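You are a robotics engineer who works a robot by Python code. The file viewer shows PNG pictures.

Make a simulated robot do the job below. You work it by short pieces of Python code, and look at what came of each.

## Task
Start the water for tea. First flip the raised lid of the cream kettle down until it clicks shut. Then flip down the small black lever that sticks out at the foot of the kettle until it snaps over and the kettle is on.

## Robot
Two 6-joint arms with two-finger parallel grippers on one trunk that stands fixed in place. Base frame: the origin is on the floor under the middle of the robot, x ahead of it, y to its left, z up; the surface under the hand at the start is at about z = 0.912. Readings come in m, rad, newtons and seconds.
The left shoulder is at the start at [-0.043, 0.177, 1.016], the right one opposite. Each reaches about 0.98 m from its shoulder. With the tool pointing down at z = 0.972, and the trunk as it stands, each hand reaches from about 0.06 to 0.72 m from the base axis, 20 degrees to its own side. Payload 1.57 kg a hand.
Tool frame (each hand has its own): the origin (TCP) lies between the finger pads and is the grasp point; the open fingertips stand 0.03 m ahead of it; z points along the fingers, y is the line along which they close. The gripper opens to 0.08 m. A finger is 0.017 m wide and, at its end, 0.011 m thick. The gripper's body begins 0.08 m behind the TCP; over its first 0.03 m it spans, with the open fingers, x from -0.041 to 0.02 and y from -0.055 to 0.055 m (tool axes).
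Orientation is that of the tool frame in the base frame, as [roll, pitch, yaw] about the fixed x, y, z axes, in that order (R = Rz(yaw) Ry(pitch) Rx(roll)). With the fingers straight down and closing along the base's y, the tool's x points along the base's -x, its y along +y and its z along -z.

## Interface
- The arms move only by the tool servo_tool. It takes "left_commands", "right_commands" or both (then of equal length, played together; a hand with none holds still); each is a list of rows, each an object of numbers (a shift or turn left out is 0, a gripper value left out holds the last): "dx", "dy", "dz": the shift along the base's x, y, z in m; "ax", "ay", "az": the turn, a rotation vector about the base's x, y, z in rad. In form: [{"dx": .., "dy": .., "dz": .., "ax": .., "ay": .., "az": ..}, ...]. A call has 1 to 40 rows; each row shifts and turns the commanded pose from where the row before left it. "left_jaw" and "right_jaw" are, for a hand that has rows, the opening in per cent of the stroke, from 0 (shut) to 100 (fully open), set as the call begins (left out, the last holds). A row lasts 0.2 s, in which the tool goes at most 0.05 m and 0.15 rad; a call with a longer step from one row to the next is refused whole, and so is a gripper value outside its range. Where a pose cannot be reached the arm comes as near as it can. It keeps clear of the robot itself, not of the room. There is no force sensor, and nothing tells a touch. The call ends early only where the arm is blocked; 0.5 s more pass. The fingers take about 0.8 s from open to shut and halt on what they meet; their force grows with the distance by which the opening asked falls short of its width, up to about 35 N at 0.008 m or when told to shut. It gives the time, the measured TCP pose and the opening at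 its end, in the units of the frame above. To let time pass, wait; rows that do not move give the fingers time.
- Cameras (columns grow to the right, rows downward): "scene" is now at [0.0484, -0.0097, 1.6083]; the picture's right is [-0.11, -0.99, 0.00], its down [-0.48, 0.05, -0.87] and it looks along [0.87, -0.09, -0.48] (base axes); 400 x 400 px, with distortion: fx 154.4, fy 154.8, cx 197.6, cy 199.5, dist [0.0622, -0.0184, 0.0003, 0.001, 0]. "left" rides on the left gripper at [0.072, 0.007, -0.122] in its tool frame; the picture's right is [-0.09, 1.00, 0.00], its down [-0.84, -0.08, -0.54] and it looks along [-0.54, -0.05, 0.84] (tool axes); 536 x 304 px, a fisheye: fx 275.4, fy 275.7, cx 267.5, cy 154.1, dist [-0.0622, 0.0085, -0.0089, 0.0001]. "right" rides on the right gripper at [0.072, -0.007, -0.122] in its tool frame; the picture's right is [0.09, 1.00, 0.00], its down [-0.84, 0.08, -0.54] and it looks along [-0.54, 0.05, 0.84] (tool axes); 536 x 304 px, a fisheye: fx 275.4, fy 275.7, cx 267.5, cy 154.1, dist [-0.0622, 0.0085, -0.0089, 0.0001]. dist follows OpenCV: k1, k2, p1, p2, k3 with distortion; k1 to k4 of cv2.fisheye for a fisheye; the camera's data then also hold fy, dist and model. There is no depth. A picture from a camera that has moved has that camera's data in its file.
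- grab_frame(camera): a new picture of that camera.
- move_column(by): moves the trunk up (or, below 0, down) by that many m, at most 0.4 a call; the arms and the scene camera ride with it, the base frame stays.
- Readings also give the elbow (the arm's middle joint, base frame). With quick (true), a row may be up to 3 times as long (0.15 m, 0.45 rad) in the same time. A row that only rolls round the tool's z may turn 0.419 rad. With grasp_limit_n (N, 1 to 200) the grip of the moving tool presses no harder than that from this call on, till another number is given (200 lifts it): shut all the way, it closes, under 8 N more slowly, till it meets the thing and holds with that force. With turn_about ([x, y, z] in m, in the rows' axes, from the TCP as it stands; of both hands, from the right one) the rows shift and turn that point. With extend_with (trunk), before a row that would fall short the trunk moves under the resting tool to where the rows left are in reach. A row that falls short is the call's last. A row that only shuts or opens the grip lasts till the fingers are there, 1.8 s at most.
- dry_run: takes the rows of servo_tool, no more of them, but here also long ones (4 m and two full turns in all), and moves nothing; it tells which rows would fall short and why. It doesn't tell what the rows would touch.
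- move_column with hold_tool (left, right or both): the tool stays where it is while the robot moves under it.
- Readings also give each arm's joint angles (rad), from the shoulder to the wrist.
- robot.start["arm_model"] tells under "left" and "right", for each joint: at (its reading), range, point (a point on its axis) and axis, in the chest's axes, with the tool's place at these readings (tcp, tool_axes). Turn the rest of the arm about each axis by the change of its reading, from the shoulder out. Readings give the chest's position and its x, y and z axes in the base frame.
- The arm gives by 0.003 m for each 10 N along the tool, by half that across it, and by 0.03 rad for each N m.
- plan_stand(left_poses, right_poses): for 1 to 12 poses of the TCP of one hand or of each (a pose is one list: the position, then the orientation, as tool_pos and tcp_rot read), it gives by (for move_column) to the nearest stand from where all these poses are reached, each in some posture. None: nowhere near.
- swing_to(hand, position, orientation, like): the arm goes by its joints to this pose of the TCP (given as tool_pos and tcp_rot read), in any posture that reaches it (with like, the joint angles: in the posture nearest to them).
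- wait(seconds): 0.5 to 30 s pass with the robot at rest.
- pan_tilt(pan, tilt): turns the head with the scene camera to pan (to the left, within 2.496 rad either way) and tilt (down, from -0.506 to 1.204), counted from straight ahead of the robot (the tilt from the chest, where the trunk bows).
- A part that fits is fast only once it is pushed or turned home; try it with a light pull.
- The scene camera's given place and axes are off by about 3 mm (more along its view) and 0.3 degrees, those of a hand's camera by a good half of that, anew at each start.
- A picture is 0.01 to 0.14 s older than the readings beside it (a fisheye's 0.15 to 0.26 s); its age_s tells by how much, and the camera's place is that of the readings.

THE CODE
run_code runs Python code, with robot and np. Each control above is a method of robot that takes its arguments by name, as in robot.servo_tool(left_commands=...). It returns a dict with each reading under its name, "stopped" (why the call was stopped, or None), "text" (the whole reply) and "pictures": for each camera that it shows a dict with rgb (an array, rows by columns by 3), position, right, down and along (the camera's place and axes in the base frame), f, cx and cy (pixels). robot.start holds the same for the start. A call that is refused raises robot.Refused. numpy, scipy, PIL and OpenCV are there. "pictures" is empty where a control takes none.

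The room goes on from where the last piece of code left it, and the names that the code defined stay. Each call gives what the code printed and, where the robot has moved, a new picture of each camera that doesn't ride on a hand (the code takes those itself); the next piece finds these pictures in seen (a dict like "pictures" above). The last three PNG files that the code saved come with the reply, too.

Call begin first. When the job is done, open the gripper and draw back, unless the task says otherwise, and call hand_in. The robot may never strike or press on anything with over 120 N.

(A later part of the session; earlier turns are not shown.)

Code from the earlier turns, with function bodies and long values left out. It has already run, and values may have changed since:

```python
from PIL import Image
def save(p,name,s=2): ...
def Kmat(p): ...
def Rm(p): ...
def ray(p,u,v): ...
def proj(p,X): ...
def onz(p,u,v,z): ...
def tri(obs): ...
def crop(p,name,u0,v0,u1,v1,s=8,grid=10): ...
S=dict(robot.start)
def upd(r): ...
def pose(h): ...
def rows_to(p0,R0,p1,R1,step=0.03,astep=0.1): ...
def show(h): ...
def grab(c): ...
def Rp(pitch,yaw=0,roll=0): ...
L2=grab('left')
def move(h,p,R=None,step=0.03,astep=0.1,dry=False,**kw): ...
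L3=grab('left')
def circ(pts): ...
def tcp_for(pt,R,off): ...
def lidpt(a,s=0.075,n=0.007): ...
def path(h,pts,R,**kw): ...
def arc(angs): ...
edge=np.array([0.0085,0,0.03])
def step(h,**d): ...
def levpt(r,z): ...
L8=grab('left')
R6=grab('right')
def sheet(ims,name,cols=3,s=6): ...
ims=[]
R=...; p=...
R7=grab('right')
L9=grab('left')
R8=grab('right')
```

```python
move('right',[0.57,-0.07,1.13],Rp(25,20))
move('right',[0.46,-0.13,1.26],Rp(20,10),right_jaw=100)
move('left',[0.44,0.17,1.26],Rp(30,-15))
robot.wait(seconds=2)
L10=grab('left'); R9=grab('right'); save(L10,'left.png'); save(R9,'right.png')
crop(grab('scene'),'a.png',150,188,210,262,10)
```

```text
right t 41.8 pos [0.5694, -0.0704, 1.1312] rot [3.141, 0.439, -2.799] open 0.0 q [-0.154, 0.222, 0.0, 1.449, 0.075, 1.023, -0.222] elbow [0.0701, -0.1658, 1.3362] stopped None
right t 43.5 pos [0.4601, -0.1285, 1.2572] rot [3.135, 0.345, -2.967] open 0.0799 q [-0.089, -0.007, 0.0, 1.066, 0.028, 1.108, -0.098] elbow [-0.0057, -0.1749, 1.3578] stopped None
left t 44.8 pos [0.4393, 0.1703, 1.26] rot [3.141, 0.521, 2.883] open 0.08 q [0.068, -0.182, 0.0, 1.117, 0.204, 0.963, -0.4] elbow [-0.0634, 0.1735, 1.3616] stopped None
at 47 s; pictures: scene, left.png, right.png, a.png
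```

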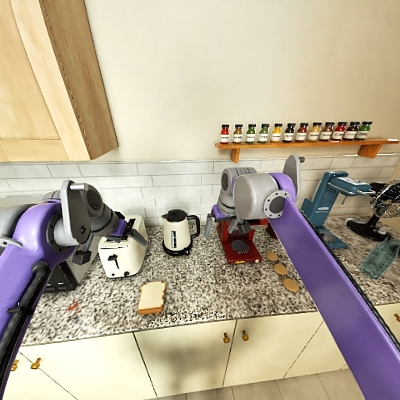

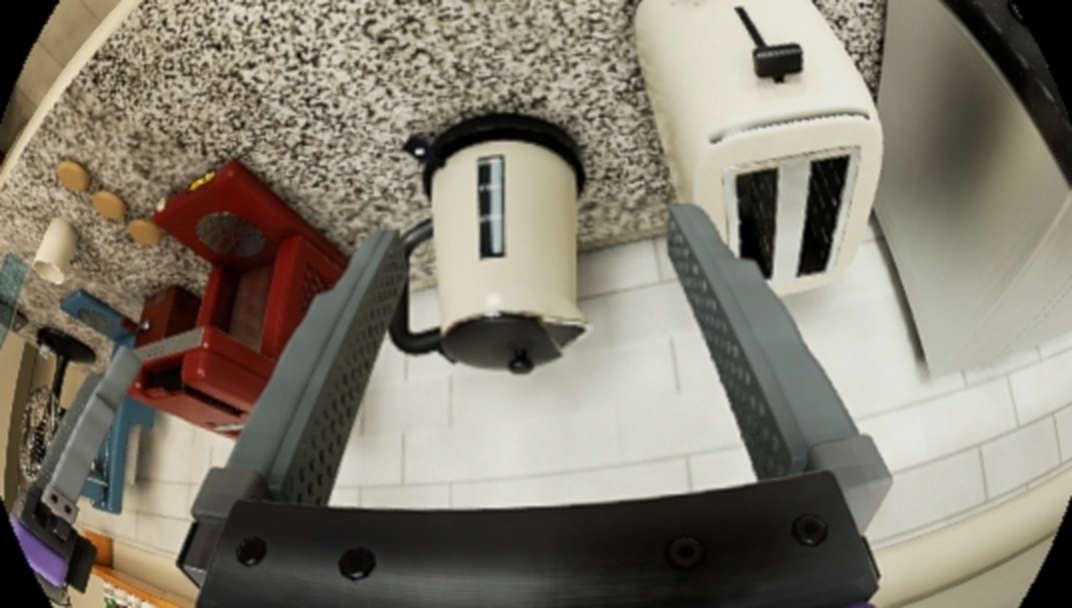

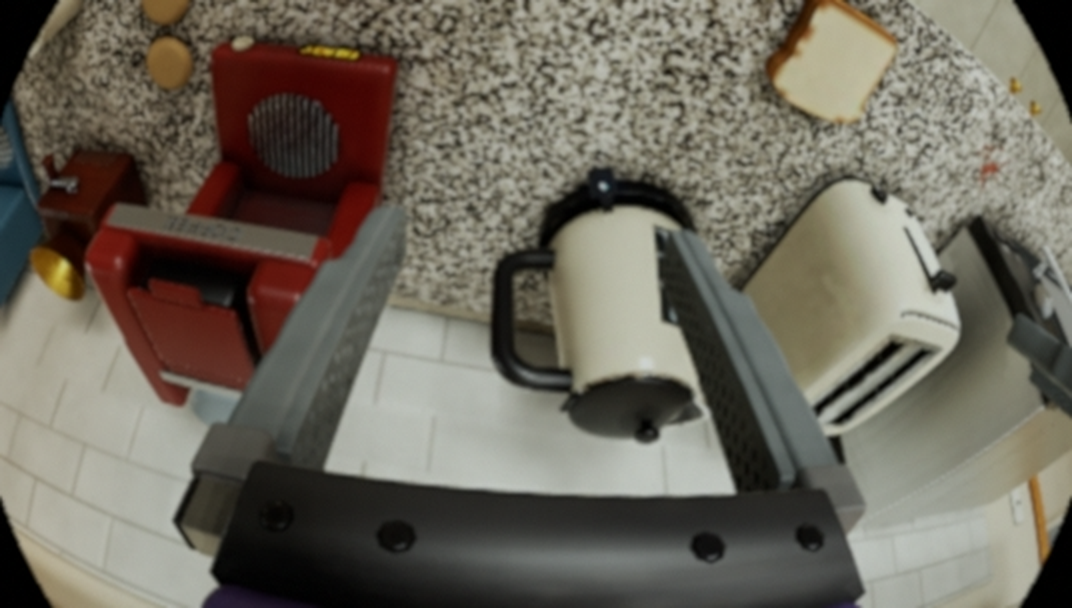

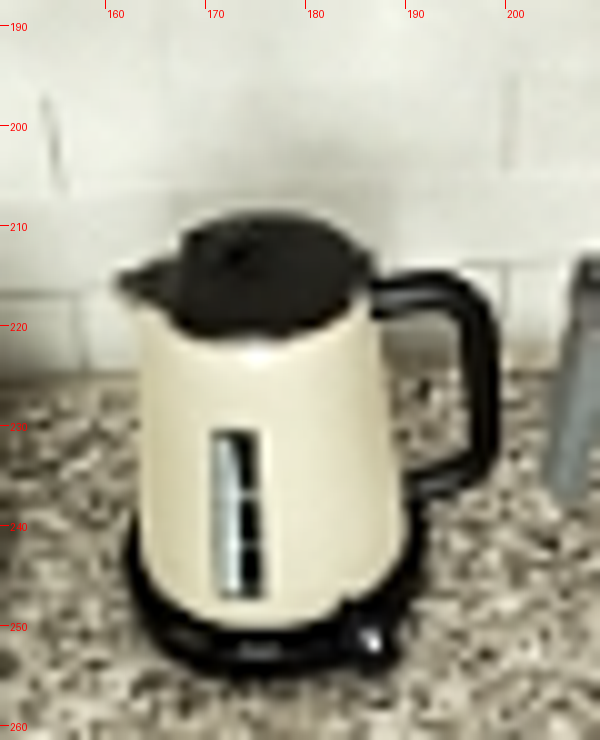

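Request:
hand_in()

```text
Handed in.
```

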